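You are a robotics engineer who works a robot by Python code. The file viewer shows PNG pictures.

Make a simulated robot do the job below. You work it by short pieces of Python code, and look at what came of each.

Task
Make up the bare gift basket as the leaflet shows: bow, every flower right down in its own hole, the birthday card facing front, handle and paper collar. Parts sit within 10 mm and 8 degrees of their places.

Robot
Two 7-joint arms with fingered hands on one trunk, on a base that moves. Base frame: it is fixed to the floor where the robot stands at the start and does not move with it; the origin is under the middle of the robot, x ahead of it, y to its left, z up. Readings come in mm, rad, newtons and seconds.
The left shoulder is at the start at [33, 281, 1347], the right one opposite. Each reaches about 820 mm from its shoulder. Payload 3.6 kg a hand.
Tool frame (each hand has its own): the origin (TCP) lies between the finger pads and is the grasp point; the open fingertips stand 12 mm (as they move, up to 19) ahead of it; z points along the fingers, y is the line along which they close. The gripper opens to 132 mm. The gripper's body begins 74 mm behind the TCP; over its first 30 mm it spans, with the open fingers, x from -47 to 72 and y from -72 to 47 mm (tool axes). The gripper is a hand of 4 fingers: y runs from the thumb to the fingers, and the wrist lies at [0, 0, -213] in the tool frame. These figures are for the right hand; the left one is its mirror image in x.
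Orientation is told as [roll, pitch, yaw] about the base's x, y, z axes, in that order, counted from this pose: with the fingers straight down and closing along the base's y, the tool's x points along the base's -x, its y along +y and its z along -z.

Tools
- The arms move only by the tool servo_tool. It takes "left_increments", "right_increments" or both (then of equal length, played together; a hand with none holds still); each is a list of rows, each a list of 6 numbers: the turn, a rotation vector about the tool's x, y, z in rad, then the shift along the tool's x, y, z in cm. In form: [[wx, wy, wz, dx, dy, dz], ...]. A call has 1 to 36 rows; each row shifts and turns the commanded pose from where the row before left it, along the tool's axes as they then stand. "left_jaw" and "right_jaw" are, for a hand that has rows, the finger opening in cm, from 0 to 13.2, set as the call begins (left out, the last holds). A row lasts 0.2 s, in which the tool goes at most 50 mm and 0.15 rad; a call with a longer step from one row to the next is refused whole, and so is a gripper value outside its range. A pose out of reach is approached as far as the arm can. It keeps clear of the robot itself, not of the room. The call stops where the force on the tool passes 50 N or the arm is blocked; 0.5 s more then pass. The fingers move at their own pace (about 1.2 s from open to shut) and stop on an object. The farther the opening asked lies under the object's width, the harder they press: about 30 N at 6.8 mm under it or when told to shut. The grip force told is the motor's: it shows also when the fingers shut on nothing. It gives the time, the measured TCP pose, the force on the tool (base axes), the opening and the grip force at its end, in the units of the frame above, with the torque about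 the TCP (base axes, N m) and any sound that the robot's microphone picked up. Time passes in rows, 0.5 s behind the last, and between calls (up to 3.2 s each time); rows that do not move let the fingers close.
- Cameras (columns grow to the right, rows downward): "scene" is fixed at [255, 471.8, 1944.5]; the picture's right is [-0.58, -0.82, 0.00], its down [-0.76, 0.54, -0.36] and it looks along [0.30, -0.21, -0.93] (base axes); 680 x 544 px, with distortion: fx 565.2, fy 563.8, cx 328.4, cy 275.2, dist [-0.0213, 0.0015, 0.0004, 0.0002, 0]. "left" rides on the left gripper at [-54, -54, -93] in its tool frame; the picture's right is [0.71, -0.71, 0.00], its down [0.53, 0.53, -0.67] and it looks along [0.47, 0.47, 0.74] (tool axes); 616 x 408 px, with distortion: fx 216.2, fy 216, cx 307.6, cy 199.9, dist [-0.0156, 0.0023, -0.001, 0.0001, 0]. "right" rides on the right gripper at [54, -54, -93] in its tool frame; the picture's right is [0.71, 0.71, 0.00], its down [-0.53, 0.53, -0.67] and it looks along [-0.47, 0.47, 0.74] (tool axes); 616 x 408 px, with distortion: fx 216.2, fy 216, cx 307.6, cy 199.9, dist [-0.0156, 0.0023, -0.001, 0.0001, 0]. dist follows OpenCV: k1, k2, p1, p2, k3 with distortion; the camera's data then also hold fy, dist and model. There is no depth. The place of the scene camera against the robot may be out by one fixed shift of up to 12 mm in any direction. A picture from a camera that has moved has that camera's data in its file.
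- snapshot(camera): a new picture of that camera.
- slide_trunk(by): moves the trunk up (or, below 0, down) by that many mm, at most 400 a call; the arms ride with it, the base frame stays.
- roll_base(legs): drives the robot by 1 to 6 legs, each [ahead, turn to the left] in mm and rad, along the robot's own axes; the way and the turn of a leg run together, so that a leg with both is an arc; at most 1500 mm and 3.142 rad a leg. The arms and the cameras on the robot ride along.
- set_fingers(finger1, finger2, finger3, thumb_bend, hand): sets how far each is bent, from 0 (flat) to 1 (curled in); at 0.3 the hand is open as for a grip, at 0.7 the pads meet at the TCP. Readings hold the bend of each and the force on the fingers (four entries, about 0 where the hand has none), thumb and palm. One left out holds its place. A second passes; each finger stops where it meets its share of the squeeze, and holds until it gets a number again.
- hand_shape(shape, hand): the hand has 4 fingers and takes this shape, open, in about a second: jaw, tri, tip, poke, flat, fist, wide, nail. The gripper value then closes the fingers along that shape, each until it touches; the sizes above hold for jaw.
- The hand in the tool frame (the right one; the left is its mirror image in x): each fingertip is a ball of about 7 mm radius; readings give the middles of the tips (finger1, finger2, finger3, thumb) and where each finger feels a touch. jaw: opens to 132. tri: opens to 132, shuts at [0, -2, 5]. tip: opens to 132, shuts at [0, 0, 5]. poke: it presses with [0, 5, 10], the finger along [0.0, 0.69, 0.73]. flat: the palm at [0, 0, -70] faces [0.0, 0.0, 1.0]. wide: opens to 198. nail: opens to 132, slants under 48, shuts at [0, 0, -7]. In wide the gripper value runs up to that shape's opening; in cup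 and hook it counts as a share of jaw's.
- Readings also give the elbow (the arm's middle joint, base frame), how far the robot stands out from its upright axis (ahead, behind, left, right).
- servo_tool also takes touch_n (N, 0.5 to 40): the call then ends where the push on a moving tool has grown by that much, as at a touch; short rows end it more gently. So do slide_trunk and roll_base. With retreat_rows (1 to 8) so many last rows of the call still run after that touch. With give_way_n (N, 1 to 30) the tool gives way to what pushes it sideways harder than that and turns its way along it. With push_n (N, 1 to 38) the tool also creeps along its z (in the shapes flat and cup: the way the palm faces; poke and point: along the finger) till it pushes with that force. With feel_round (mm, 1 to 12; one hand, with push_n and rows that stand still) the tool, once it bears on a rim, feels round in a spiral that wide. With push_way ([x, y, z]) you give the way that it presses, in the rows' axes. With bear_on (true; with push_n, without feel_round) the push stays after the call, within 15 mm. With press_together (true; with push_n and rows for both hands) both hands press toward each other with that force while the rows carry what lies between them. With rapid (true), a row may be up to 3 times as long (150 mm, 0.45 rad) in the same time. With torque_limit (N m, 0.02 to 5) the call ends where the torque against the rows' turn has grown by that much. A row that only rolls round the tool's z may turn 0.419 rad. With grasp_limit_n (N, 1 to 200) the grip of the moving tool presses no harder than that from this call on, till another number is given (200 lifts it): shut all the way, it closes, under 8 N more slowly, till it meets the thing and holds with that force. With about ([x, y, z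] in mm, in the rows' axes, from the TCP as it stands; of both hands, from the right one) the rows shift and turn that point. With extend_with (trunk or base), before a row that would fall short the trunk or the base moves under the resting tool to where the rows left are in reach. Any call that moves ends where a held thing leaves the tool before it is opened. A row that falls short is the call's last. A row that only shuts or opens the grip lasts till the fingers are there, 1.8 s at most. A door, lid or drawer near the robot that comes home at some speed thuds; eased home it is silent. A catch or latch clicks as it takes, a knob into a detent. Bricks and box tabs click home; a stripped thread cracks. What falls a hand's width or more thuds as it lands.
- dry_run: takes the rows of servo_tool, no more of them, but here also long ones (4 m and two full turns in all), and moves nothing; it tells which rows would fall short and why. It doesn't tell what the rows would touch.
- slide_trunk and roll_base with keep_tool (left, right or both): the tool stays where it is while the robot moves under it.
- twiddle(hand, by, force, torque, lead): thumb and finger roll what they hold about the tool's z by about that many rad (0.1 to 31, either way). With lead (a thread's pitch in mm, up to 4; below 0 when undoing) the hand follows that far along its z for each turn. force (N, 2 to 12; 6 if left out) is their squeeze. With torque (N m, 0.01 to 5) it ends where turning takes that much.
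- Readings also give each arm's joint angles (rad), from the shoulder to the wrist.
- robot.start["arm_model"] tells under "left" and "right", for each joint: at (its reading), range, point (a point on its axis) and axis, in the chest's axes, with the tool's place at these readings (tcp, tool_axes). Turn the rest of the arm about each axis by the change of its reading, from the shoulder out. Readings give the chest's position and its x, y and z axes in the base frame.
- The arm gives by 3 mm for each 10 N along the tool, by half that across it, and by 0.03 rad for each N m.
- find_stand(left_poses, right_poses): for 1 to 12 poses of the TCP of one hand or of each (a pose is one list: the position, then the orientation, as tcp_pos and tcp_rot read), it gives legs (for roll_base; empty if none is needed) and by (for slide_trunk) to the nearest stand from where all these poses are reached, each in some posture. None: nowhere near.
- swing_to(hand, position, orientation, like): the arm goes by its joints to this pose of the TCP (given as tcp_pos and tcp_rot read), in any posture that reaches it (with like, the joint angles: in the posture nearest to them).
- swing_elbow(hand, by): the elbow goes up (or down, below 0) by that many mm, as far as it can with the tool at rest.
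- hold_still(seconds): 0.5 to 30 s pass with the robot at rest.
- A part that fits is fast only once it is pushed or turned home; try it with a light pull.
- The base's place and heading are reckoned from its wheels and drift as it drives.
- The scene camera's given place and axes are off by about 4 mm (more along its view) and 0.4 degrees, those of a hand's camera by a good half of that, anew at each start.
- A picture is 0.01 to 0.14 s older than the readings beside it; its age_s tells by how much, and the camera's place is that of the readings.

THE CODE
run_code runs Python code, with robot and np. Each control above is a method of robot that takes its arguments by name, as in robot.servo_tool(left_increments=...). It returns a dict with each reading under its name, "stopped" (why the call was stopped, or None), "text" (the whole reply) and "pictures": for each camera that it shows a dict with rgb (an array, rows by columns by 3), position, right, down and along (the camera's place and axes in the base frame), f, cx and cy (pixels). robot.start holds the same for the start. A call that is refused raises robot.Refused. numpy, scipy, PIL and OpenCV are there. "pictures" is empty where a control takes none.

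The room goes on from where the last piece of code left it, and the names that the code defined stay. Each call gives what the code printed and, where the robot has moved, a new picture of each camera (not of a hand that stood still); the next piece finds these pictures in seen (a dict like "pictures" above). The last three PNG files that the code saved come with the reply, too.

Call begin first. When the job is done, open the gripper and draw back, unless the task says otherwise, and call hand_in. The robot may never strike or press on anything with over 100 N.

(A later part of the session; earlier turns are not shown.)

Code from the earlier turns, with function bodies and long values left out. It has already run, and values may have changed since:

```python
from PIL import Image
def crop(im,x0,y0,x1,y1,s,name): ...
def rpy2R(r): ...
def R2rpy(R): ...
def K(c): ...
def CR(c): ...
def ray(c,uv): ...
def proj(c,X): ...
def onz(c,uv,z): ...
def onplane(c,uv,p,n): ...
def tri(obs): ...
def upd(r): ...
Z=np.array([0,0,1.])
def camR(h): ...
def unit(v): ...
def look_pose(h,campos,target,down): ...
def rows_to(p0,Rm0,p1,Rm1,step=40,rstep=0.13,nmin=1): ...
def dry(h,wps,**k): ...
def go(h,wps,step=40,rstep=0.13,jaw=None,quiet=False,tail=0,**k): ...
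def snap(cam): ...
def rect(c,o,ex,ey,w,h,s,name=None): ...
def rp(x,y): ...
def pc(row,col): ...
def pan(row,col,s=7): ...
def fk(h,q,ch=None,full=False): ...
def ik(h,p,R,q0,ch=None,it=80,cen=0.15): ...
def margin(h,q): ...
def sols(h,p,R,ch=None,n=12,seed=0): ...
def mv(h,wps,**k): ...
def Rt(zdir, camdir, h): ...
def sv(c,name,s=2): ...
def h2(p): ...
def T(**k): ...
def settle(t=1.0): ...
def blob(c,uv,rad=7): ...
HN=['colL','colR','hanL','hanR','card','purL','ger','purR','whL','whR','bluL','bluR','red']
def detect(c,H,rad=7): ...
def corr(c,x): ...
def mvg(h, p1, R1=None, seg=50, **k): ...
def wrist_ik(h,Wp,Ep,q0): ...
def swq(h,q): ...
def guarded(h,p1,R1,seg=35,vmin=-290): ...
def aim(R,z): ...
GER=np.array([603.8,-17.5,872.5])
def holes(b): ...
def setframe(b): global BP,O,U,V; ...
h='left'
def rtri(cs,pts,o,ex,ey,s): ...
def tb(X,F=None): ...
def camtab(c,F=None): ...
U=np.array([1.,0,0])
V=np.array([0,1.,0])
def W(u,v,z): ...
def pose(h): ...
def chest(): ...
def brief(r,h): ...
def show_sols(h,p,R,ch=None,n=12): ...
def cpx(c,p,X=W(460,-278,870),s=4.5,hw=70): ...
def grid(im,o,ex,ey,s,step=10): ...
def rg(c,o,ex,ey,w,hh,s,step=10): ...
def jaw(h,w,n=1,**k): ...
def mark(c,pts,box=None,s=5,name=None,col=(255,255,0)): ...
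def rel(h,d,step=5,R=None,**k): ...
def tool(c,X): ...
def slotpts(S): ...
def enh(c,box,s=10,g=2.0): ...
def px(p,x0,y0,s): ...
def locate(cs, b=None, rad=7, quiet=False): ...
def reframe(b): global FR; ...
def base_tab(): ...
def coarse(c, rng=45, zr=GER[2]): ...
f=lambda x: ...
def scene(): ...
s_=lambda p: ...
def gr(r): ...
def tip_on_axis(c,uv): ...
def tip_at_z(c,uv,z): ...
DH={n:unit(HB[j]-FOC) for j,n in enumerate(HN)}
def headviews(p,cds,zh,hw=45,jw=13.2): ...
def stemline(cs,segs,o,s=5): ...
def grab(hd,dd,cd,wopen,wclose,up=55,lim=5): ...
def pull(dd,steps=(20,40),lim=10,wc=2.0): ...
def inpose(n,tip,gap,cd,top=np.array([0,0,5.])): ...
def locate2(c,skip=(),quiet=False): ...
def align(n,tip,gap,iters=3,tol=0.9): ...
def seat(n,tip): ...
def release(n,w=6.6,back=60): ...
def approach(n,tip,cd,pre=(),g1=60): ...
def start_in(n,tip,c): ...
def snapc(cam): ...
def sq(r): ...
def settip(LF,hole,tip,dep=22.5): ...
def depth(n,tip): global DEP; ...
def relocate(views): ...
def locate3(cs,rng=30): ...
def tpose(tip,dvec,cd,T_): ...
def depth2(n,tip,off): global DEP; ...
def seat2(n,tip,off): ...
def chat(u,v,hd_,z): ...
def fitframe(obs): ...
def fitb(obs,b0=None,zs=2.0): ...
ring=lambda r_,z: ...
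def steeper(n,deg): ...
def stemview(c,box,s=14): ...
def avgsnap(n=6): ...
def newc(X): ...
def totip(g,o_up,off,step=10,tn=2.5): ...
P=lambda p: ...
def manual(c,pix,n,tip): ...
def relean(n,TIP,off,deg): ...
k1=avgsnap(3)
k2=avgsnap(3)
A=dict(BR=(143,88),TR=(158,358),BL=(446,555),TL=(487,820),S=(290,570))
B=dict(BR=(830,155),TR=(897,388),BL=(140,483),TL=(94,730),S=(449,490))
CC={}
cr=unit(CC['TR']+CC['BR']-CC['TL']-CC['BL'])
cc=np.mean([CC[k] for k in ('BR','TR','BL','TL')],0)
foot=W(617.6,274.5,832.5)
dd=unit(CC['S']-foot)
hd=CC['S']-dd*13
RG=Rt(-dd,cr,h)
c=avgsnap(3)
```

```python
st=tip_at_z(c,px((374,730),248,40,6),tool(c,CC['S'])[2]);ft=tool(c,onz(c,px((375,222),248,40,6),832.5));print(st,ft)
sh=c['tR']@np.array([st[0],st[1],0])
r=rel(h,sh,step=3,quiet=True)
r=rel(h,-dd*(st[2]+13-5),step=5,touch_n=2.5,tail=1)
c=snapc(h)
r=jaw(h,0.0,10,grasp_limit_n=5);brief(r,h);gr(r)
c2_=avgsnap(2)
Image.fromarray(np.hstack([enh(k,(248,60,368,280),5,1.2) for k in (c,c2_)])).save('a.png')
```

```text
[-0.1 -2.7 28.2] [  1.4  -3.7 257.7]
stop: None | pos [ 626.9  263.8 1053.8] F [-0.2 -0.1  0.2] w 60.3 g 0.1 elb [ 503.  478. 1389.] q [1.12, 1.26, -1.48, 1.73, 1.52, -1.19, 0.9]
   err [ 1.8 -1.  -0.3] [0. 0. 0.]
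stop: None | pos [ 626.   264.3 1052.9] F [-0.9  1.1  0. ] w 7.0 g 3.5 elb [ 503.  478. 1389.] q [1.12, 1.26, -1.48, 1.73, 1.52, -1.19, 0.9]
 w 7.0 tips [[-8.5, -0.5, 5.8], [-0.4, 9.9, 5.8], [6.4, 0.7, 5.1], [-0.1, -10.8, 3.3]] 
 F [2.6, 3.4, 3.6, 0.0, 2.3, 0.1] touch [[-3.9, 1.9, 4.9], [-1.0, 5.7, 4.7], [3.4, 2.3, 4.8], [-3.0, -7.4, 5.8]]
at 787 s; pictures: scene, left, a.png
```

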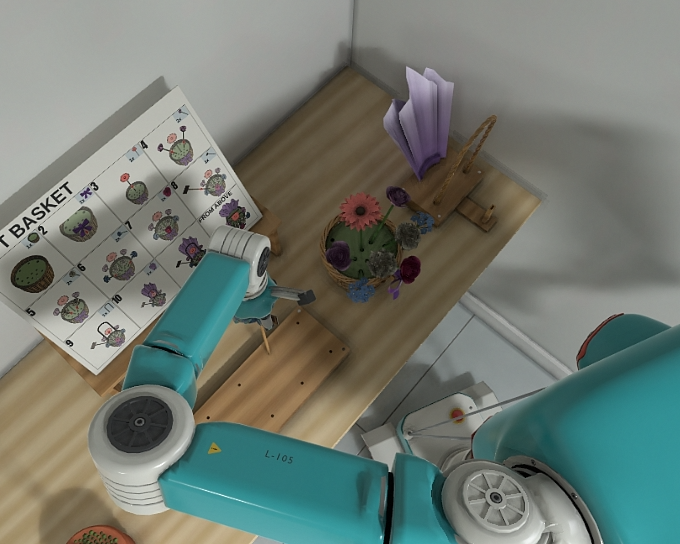

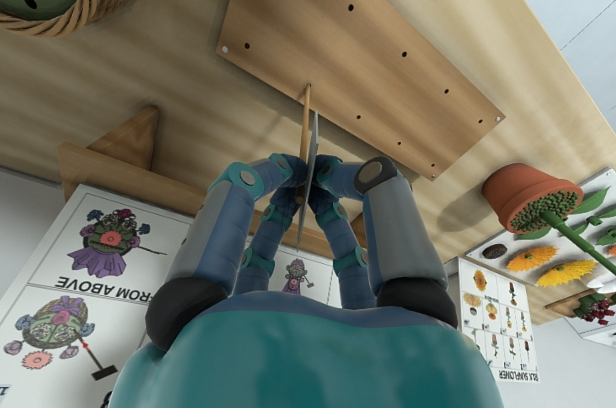

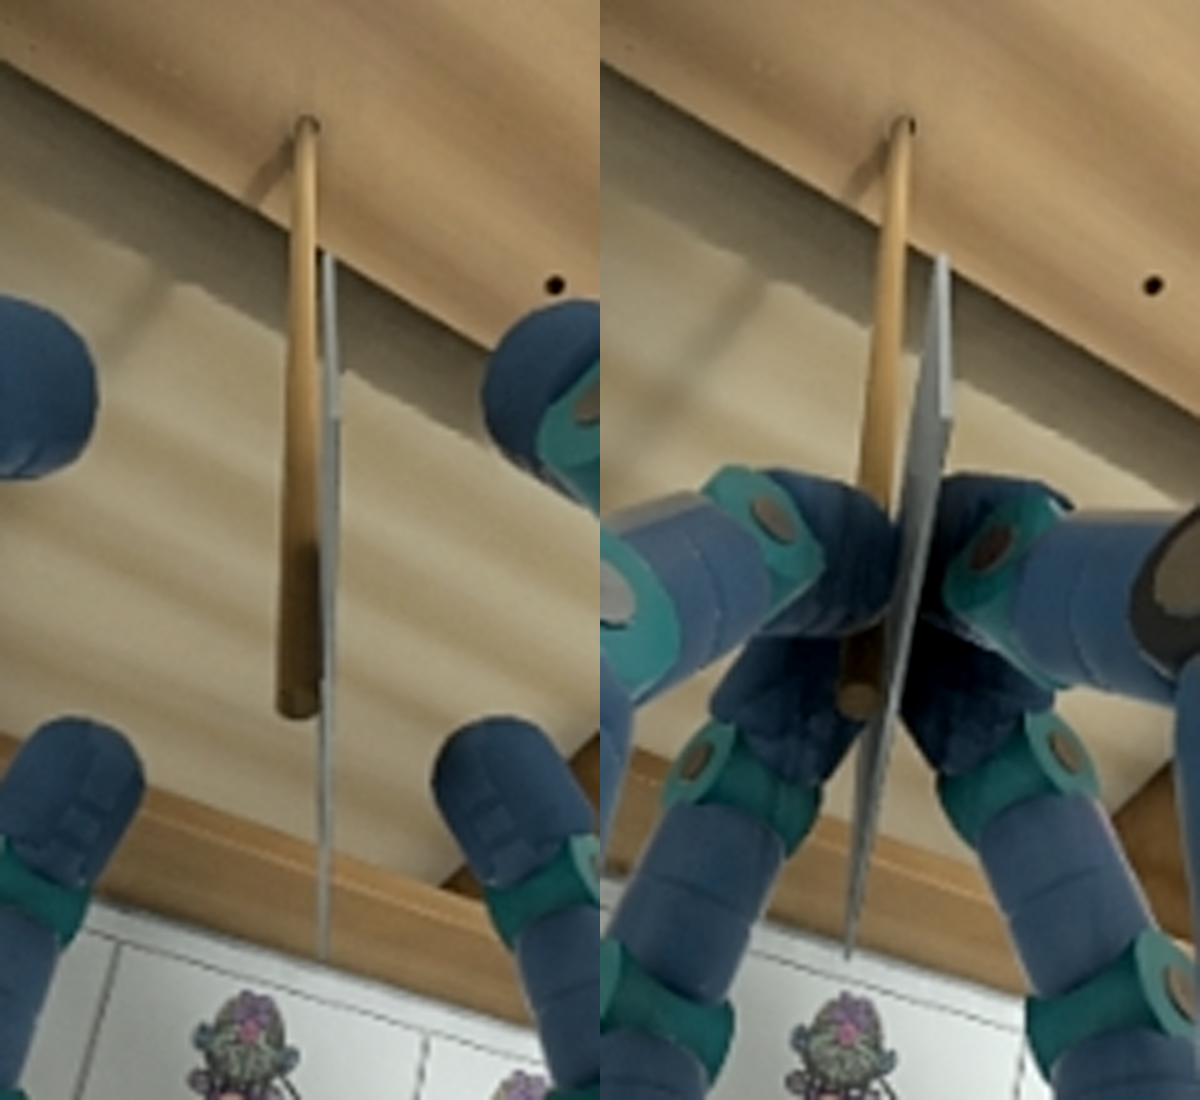

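```python
r=jaw(h,0.0,4,grasp_limit_n=12);gr(r);LF=[avgsnap(2)]
for s_ in (18,8,8,25):
    r=rel(h,dd*s_,step=4,tail=1,touch_n=6);LF.append(avgsnap(2))
    if r['stopped']: break
gr(r)
Image.fromarray(np.hstack([enh(k,(292,62,324,132),10,1.2) for k in LF])).save('a.png')
Image.fromarray(enh(LF[-1],(248,60,368,280),5,1.2)).save('b.png')
```

```text
w 6.4 tips [[-7.1, -0.4, 3.3], [0.2, 9.2, 4.5], [6.8, -0.2, 4.7], [0.1, -7.8, 3.4]] 
 F [11.0, 11.6, 10.9, 0.1, 8.5, 0.1] touch [[-3.6, 2.5, 3.9], [-1.4, 5.6, 4.7], [3.4, 0.3, 4.5], [-2.5, -4.5, 3.9]]
stop: None | pos [ 626.   264.2 1072. ] F [-0.3 -0.6 -0.7] w 6.1 g 8.1 elb [ 502.  485. 1400.] q [1.14, 1.28, -1.46, 1.75, 1.54, -1.22, 0.9]
   err [-0.8  0.6  1.5] [-0.1  0.   0. ]
stop: None | pos [ 627.3  264.8 1079.4] F [ 0.4 -0.3  0.2] w 6.1 g 7.9 elb [ 502.  487. 1404.] q [1.15, 1.29, -1.45, 1.76, 1.56, -1.24, 0.9]
   err [ 0.9  1.  -0.6] [0. 0. 0.]
stop: None | pos [ 628.9  262.3 1088.8] F [ 0.1 -0.3  0.1] w 6.4 g 8.3 elb [ 501.  485. 1408.] q [1.16, 1.3, -1.44, 1.76, 1.57, -1.25, 0.89]
   err [ 1.3 -2.1  1.4] [0. 0. 0.]
stop: None | pos [ 629.3  261.8 1113.7] F [-0.4 -0.7  0.4] w 5.8 g 8.1 elb [ 498.  491. 1420.] q [1.21, 1.33, -1.44, 1.78, 1.6, -1.3, 0.89]
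   err [-0.7  0.7 -0. ] [0. 0. 0.]
 w 5.8 tips [[-7.0, -0.3, 5.2], [0.2, 9.2, 4.5], [6.8, -0.2, 4.7], [-0.1, -8.8, 4.4]] 
 F [9.9, 10.4, 8.3, 0.0, 4.4, 0.0] touch [[-4.2, 2.2, 4.8], [-1.4, 4.8, 5.4], [3.1, 2.2, 4.9], [-1.1, -5.6, 3.5]]
at 795 s; pictures: scene, left, a.png, b.png
```

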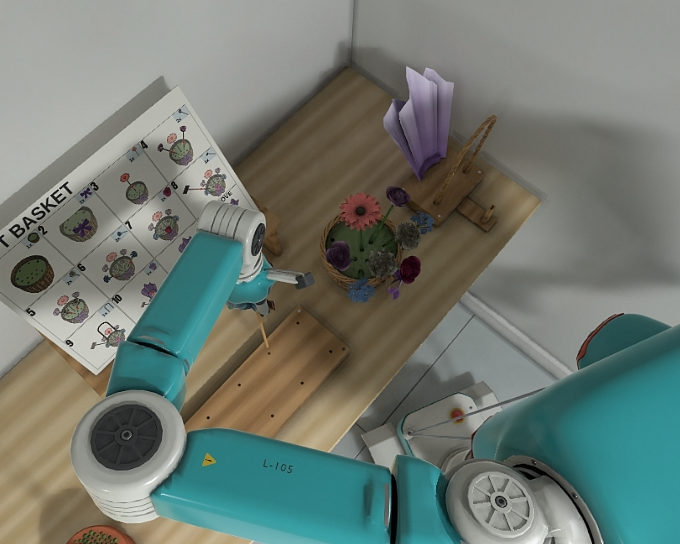

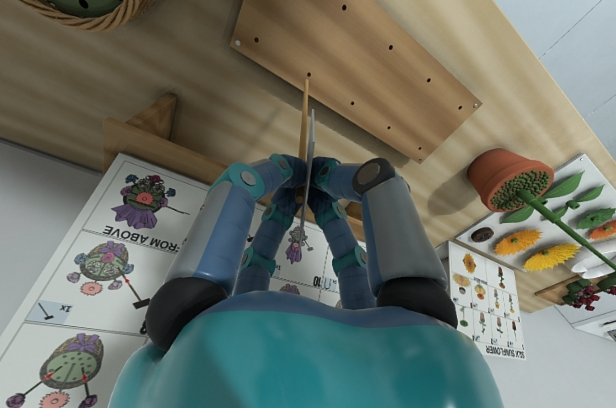

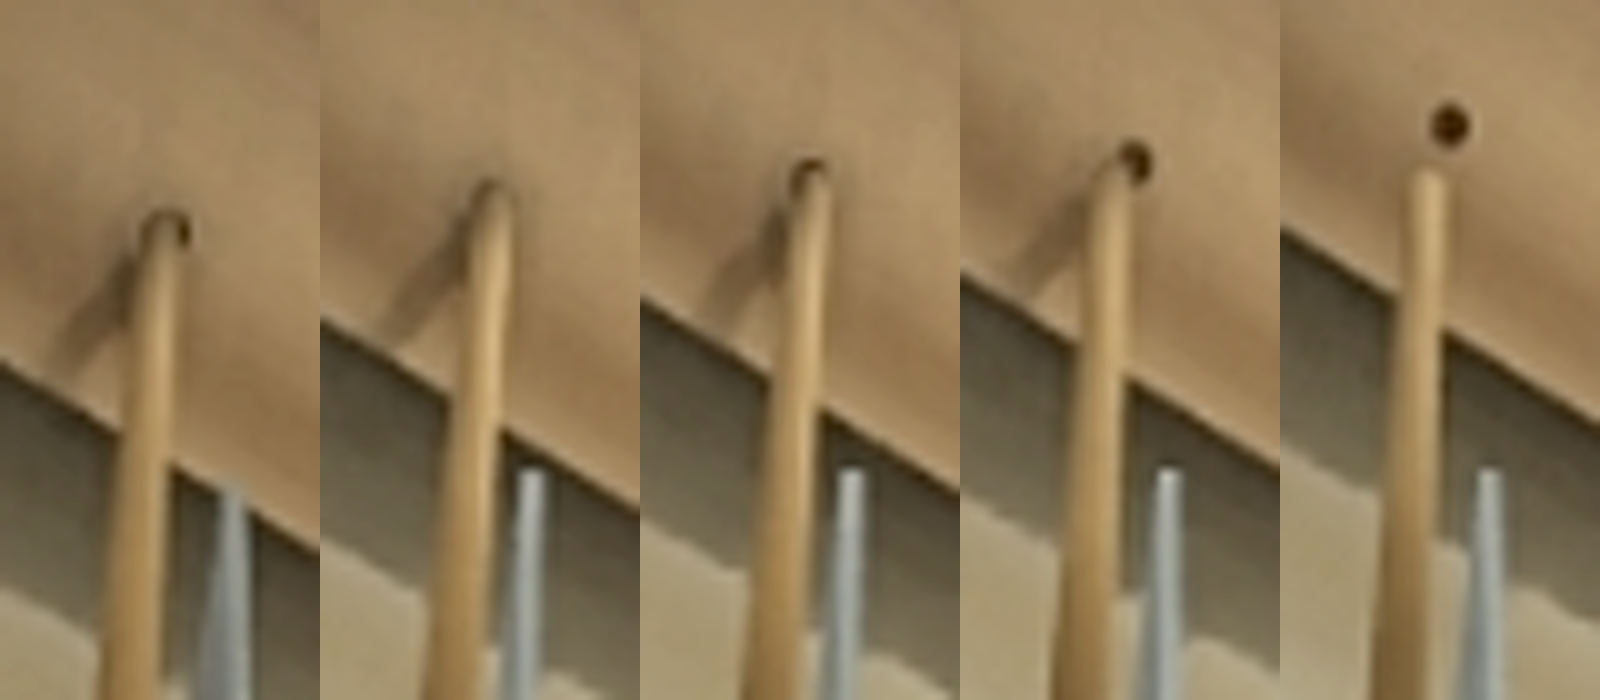

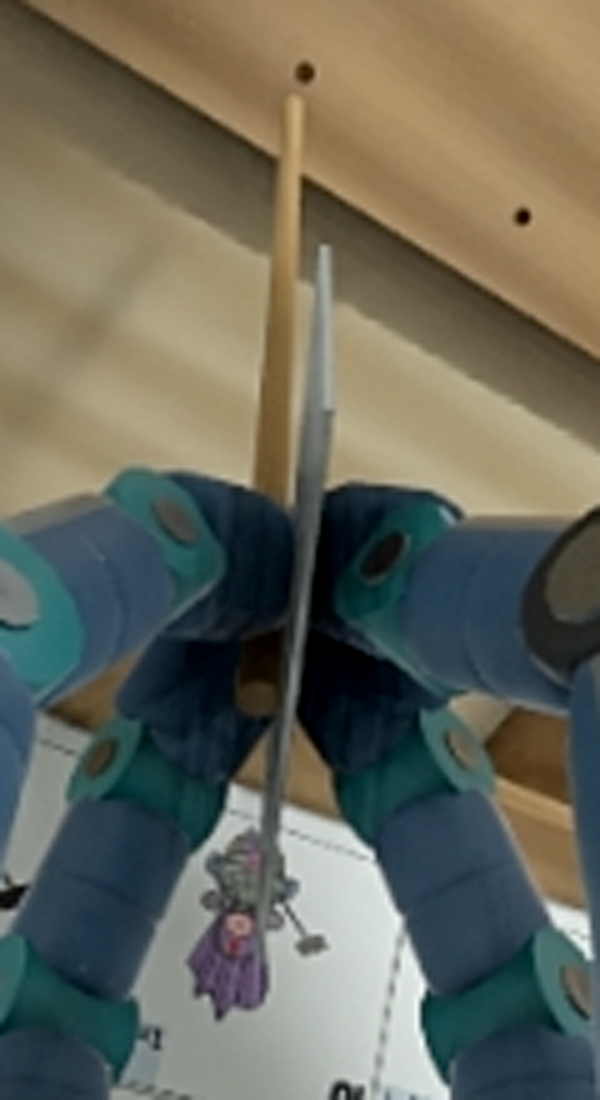

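```python
c=LF[-1]
def cardtool(c,TRp,TLp,BRp,Sp,zt=-15.):
    tr=tip_at_z(c,TRp,zt);tl=tip_at_z(c,TLp,zt);br=tip_at_z(c,BRp,zt+37.8);s_=tip_at_z(c,Sp,zt+7)
    print(tr,tl,br,s_,'w',np.linalg.norm(tr-tl),'az',np.degrees(np.arctan2(*(tr-tl)[1::-1])));return unit(tr-tl),s_
P5=lambda p: px(p,248,60,5)
crT,ST_=cardtool(c,P5((328,410)),P5((260,957)),P5((324,246)),P5((258,698)))
TIP=tip_at_z(c,px((149,183),292,62,10),252);print(TIP,c['tp']+c['tR']@TIP)
r=rel(h,W(-14,0,-18),step=6,touch_n=2)
r=rel(h,-dd*20,step=1.5,touch_n=1.8);p,R=pose(h);print('tip',p+R@TIP)
c=avgsnap(2);r=rel(h,dd*30,step=6,tail=1);c3=avgsnap(2)
Image.fromarray(np.hstack([enh(k,(292,62,324,132),10,1.2) for k in (LF[-1],c,c3)])).save('a.png');gr(r)
```

```text
[-24.7 -28.3 -15. ] [ 21.4  27.8 -15. ] [-24.1 -28.1  22.8] [-3.8  1.9 -8. ] w 72.60000336954195 az -129.42701652705932
[ -0.1   2.1 252. ] [619.4 271.5 863.1]
stop: None | pos [ 614.9  260.4 1096.2] F [ 0.3 -0.4  0.7] w 5.9 g 8.7 elb [ 499.  490. 1414.] q [1.18, 1.32, -1.44, 1.83, 1.56, -1.26, 0.94]
   err [-0.4 -1.5  0.5] [ 0.1 -0.  -0. ]
stop: stopped in row 11 (left hand): the force on the tool changed by as much as was asked; the commanded pose now lies on the row's line, as far along as the tool got | pos [ 614.8  262.8 1083.1] F [ 0.1 -0.5  2.9] w 5.9 g 9.3 elb [ 501.  491. 1406.] q [1.15, 1.31, -1.45, 1.82, 1.54, -1.24, 0.94]
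   err [0.8 1.5 6.9] [-0.1  0.   0. ]
tip [605.7 272.6 831.5]
stop: None | pos [ 615.   261.7 1113.1] F [ 0.2 -0.4 -0.2] w 6.4 g 8.0 elb [ 496.  493. 1419.] q [1.19, 1.34, -1.42, 1.84, 1.59, -1.29, 0.93]
   err [-1.2  0.3  0.1] [0. 0. 0.]
 w 6.4 tips [[-7.2, 0.1, 3.6], [0.2, 9.2, 4.5], [6.8, -0.2, 4.7], [-0.1, -8.8, 4.4]] 
 F [10.1, 10.3, 8.3, 0.1, 3.8, 0.0] touch [[-3.8, 2.1, 4.0], [-1.3, 5.0, 4.7], [2.8, 2.2, 4.6], [-0.6, -5.6, 3.9]]
at 801 s; pictures: scene, left, a.png
```

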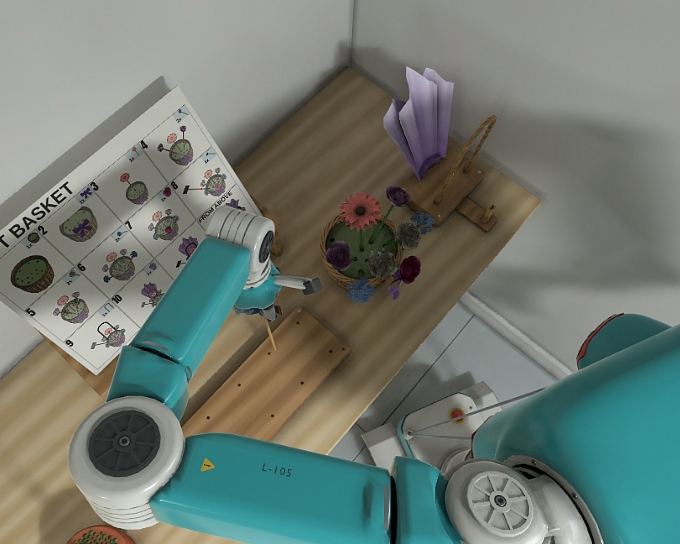

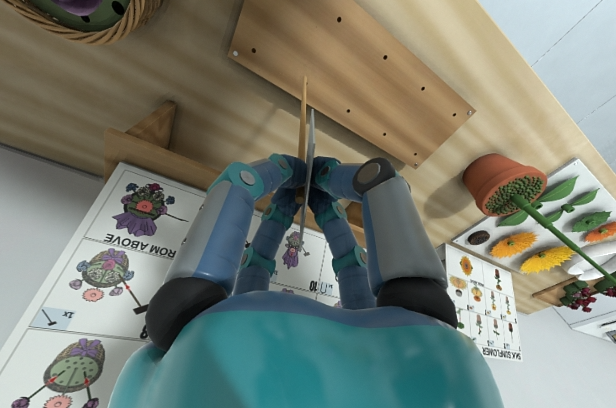

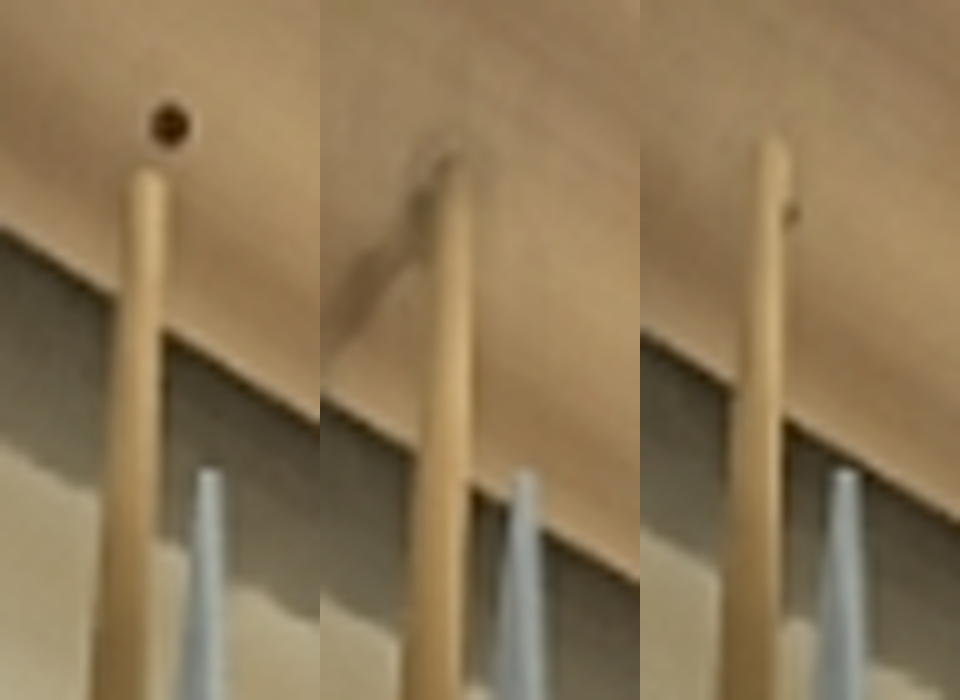

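```python
r=jaw(h,0.0,4,grasp_limit_n=18);gr(r);c=avgsnap(3)
Image.fromarray(enh(c,(248,60,368,280),5,1.2)).save('b.png')
TIP=tip_at_z(c,px((133,155),292,62,10),251);print(TIP)
BPOSE=np.r_[GER+W(13,12,0),0.];HB=holes(BPOSE)
n='card';steeper(n,2.5)
def cardR(d):
    a=unit(TIP-ST_);b=unit(crT-a*(a@crT));nn=unit(unit(np.cross(Z,d))+unit(-U+d*d[0]))
    cw=unit(np.cross(d,nn));cw*=np.sign(cw@-V)
    return np.array([-d,cw,np.cross(-d,cw)]).T@np.array([a,b,np.cross(a,b)])
def cardpose(g,o_up,off=np.zeros(3)):
    d=DH[n];upv=unit(Z-d*d[2]);R=cardR(d);return HB[HN.index(n)]+off+d*g+upv*o_up-R@TIP,R
print(unit(np.cross(Z,DH[n])))
R1=cardR(unit(DH[n]*0.5+Z))
w=[(pose(h)[0]+Z*25,None),(W(615,215,915)-R1@TIP,R1),cardpose(115,12)]
print(w[-1][0]);print(dry(h,w+[cardpose(-36,0)])['text'])
```

```text
w 6.3 tips [[-7.2, 0.1, 3.6], [0.1, 7.7, 5.5], [6.5, 0.2, 3.4], [0.3, -8.5, 4.6]] 
 F [15.0, 15.5, 13.2, 0.0, 6.7, 0.1] touch [[-3.9, 1.6, 4.4], [-1.3, 5.1, 4.3], [3.3, 0.1, 3.7], [-0.6, -4.5, 4.6]]
[ -4.4   1.  251. ]
[-1.   0.1  0. ]
[ 626.6  264.1 1165.7]
Traceback (most recent call last):
  File "code134", line 15, in <module>
    print(w[-1][0]);print(dry(h,w+[cardpose(-36,0)])['text'])
                          ~~~^^^^^^^^^^^^^^^^^^^^^^^
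  File "code4", line 25, in dry
    rows+=rows_to(p,R,np.array(p1,float),R1,step=100,rstep=0.35);p,R=np.array(p1,float),R1
          ~~~~~~~^^^^^^^^^^^^^^^^^^^^^^^^^^^^^^^^^^^^^^^^^^^^^^^
  File "code4", line 16, in rows_to
    rv=Rot.from_matrix(Rm0.T@Rm1).as_rotvec()
                       ~~~~~^~~~
ValueError: matmul: Input operand 1 does not have enough dimensions (has 0, gufunc core with signature (n?,k),(k,m?)->(n?,m?) requires 1)
at 802 s; pictures: scene, b.png
```

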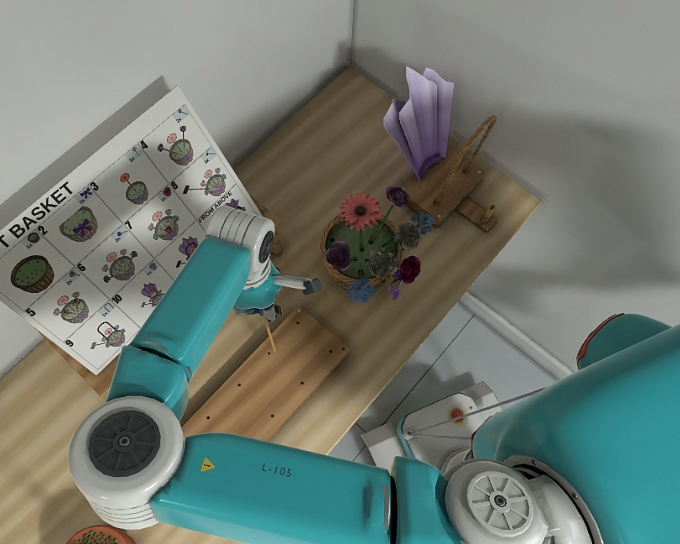

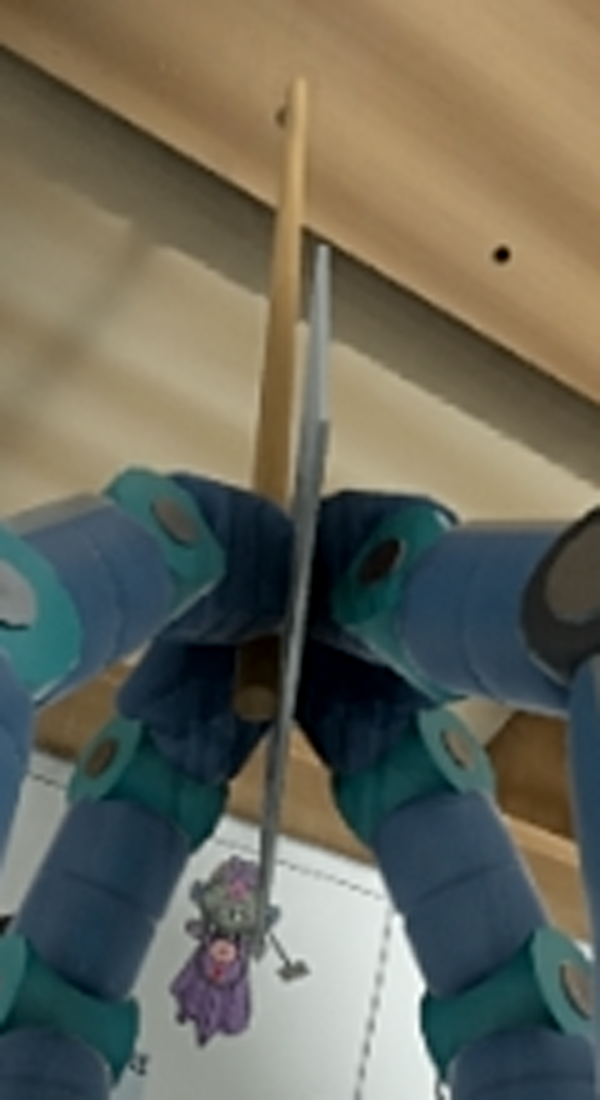

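```python
TIP=tip_at_z(c,P5((299,84)),251);print(TIP)
R1=cardR(unit(DH[n]*0.5+Z))
w=[(pose(h)[0]+Z*25,pose(h)[1]),(W(615,215,915)-R1@TIP,R1),cardpose(115,12)]
t=dry(h,w+[cardpose(-36,0)])['text'];print(t)
if 'every row is in reach' in t:
    r=mv(h,w,step=20,rstep=0.08,tail=2);gr(r);c=avgsnap(4)
    Image.fromarray(mark(c,np.vstack([HB,c['tp']+c['tR']@TIP]),(258,10,358,110),10)).save('a.png')
    Image.fromarray(enh(c,(248,60,368,280),5,1.2)).save('b.png')
```

```text
[ -2.5  -2.1 251. ]
every row is in reach
left fingertips at the last pose, as now bent (base frame): [[577.0, 304.0, 1040.0], [575.0, 312.0, 1033.0], [565.0, 309.0, 1035.0], [566.0, 301.0, 1041.0]]
stop: None | pos [ 627.3  264.3 1164.7] F [ 0.1  0.1 -0.2] w 6.6 g 12.7 elb [ 426.  571. 1445.] q [0.9, 1.65, -1.23, 1.83, 2.28, -0.78, 1.31]
   err [ 0.6  0.2 -1. ] [ 0.5 -0.2  0.2]
 w 6.6 tips [[-7.2, 0.1, 3.6], [0.1, 7.7, 5.5], [6.5, 0.2, 3.4], [0.3, -8.5, 4.6]] 
 F [15.9, 15.8, 12.1, 0.0, 6.6, 0.0] touch [[-4.3, 2.2, 4.5], [-1.4, 5.6, 4.1], [3.1, 0.9, 3.6], [-1.0, -5.1, 3.7]]
at 808 s; pictures: scene, left, a.png, b.png
```

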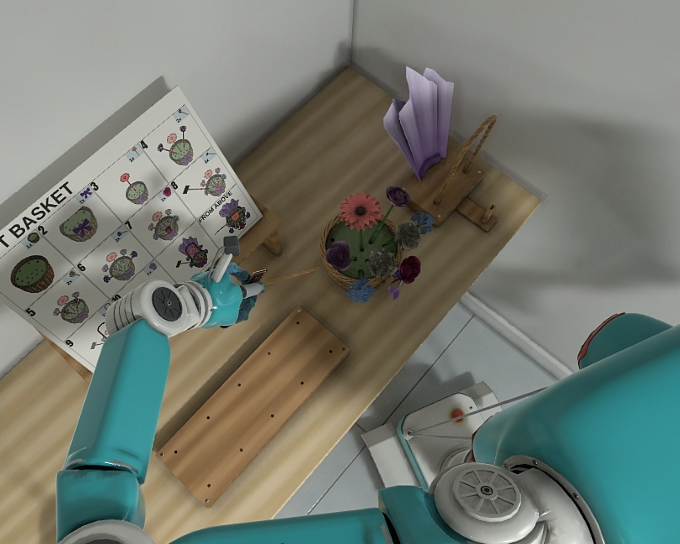

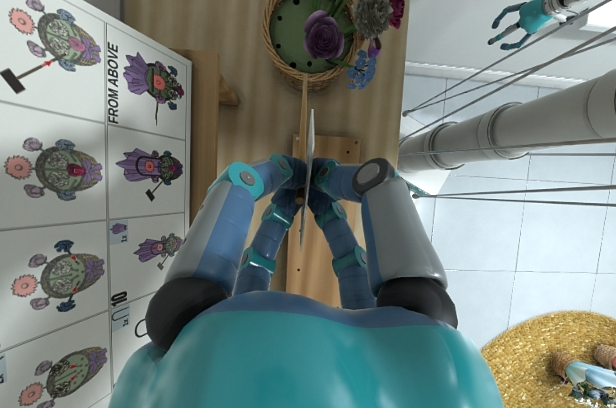

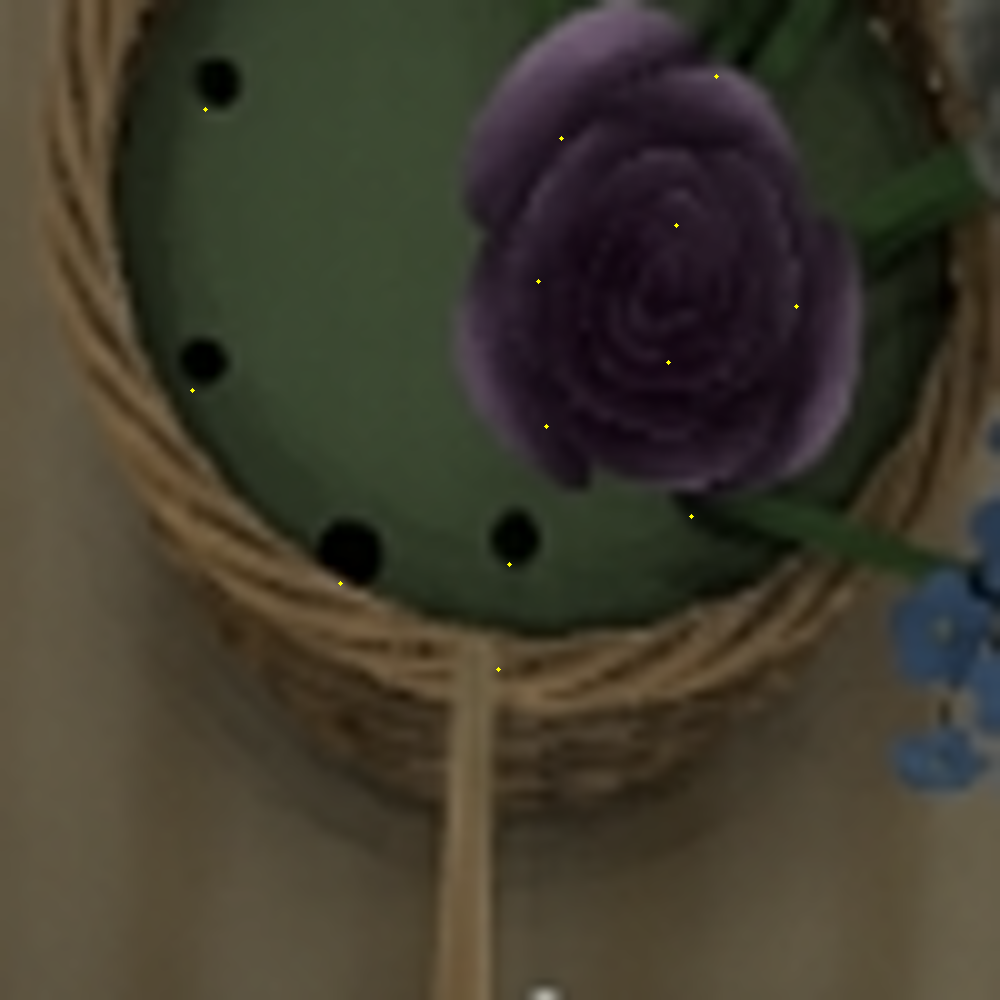

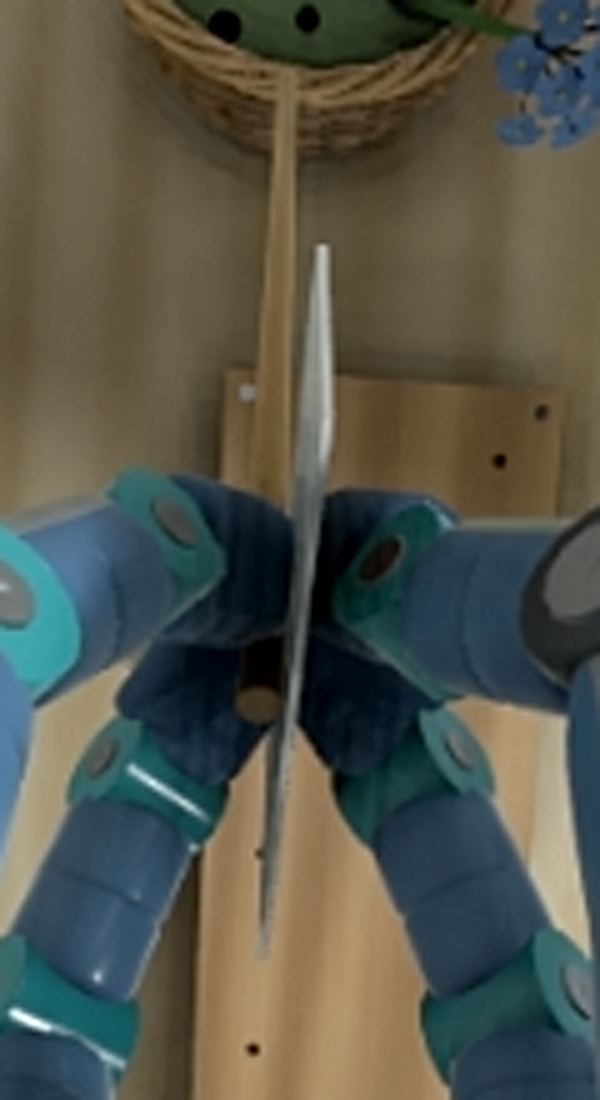

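```python
P=lambda p: px(p,258,10,10)
TIP=tip_at_z(c,P((475,650)),251);print(TIP)
lat,gap,off=manual(c,{'colR':P((217,83)),'colL':P((204,361)),'hanL':P((351,552)),'card':P((515,538))},n,TIP)
r=mv(h,[cardpose(70,14,off)],step=8,touch_n=2.2)
if not r['stopped']: r=mv(h,[cardpose(22,9,off)],step=5,touch_n=2.2,tail=1)
c=avgsnap(6)
Image.fromarray(mark(c,np.vstack([HB+off,c['tp']+c['tR']@TIP]),(258,10,358,110),10)).save('a.png')
```

```text
[ -6.4  -1.5 251. ]
off [-1.6 -5.5 -0.7] res 0.9 lateral [-5.1  5.9 -4.5] gap 119.6
stop: None | pos [ 623.4  227.6 1130.7] F [0.1 0.4 0.5] w 6.5 g 12.2 elb [ 450.  555. 1417.] q [0.9, 1.53, -1.26, 1.81, 2.2, -0.72, 1.38]
   err [-0.1 -1.6 -0.4] [-0.6  0.2 -0. ]
stop: None | pos [ 622.7  203.4 1090.1] F [-0.4 -0.1 -0.6] w 6.0 g 12.5 elb [ 468.  533. 1392.] q [0.93, 1.43, -1.35, 1.78, 2.11, -0.64, 1.44]
   err [ 0.6  0.1 -0.3] [ 0.3 -0.1  0. ]
at 813 s; pictures: scene, left, a.png
```

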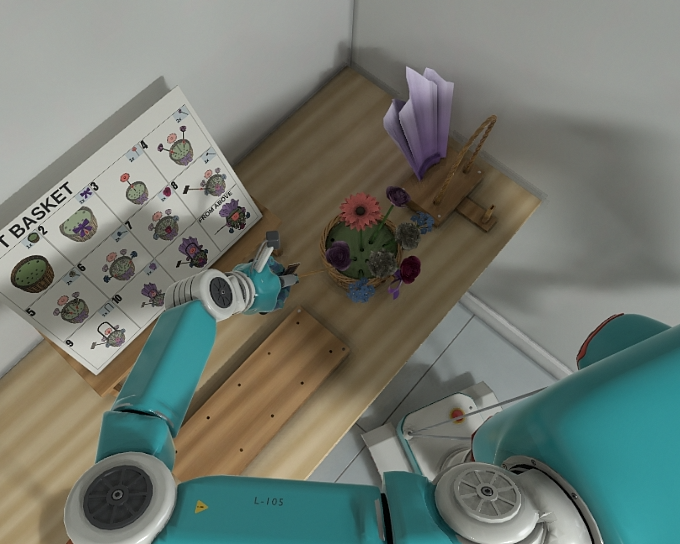

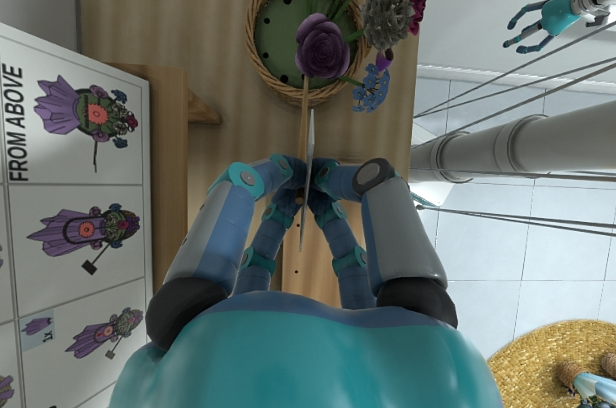

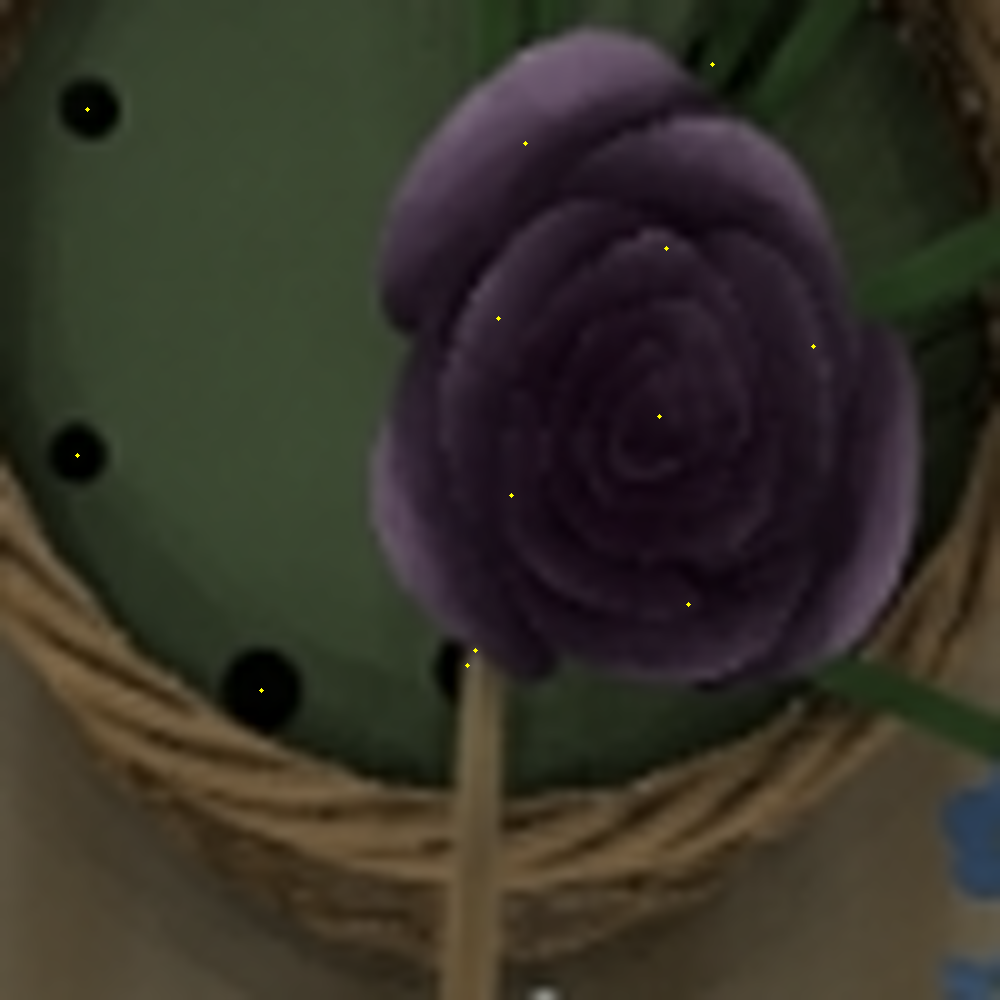

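```python
TIP=tip_at_z(c,P((483,650)),251);print(TIP)
lat,gap,off=manual(c,{'colR':P((90,109)),'colL':P((78,455)),'hanL':P((262,690))},n,TIP)
d=DH[n];upv=unit(Z-d*d[2])
r=rel(h,lat+upv*0.5-d*(gap-16),step=3,touch_n=2.2,tail=1)
c=avgsnap(6)
Image.fromarray(np.hstack([mark(c,np.vstack([HB+off,c['tp']+c['tR']@TIP]),(258,10,358,110),10),enh(c,(292,50,322,100),20,1.8)])).save('a.png')
```

```text
[ -5.6  -2.2 251. ]
off [-1.9 -5.2 -0.2] res 0.4 lateral [ 1.8  5.8 -4.7] gap 22.6
stop: None | pos [ 624.   205.  1080.8] F [-0.3  0.3 -0.8] w 6.7 g 12.4 elb [ 471.  531. 1388.] q [0.91, 1.41, -1.35, 1.76, 2.11, -0.63, 1.42]
   err [-0.3  0.4  0.2] [ 0.  0. -0.]
at 814 s; pictures: scene, left, a.png
```

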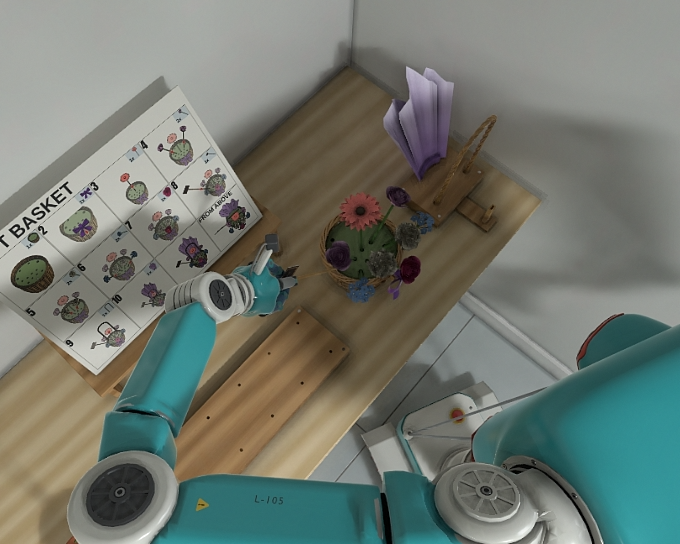

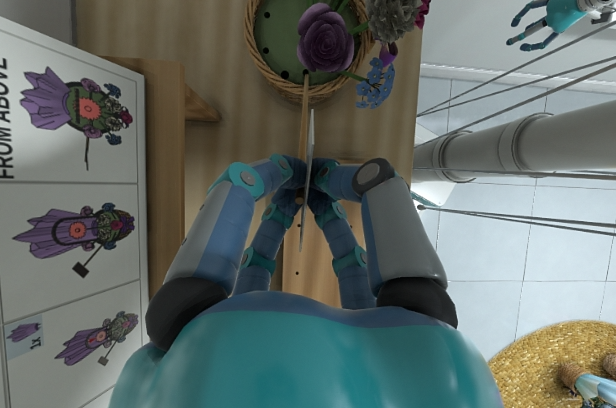

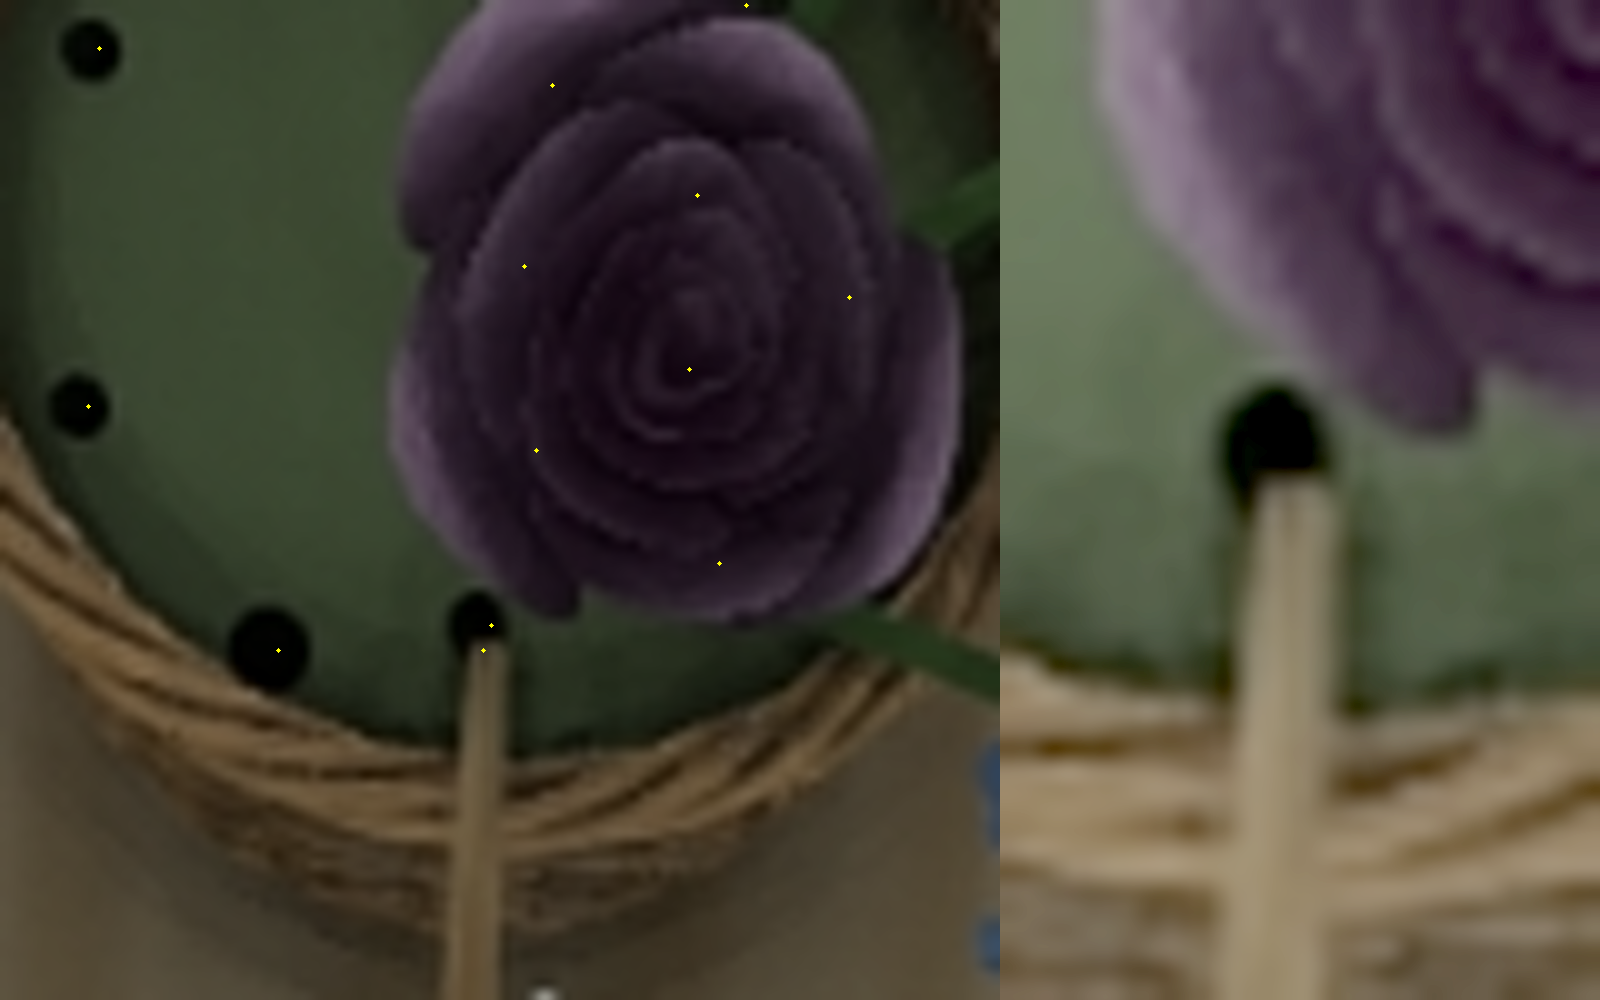

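```python
TIP=tip_at_z(c,P((488,653)),251);print(TIP)
lat,gap,off=manual(c,{'card':P((478,624)),'colL':P((80,406)),'hanL':P((269,649))},n,TIP)
r=rel(h,lat-d*(gap-5),step=2.5,touch_n=2.2,tail=1)
c=avgsnap(6)
Image.fromarray(np.hstack([mark(c,np.vstack([HB+off,c['tp']+c['tR']@TIP]),(258,10,358,110),10),enh(c,(292,50,322,100),20,1.8)])).save('a.png')
```

```text
[ -4.9  -2.5 251. ]
off [-0.5 -5.3 -0.5] res 0.7 lateral [ 1.2 -0.1  0.1] gap 15.4
stop: None | pos [ 624.2  198.  1073.4] F [-0.4  0.9 -0.1] w 5.8 g 12.3 elb [ 473.  526. 1380.] q [0.91, 1.38, -1.35, 1.74, 2.09, -0.62, 1.44]
   err [-0.6 -0.4  0.7] [-0. -0.  0.]
at 816 s; pictures: scene, left, a.png
```

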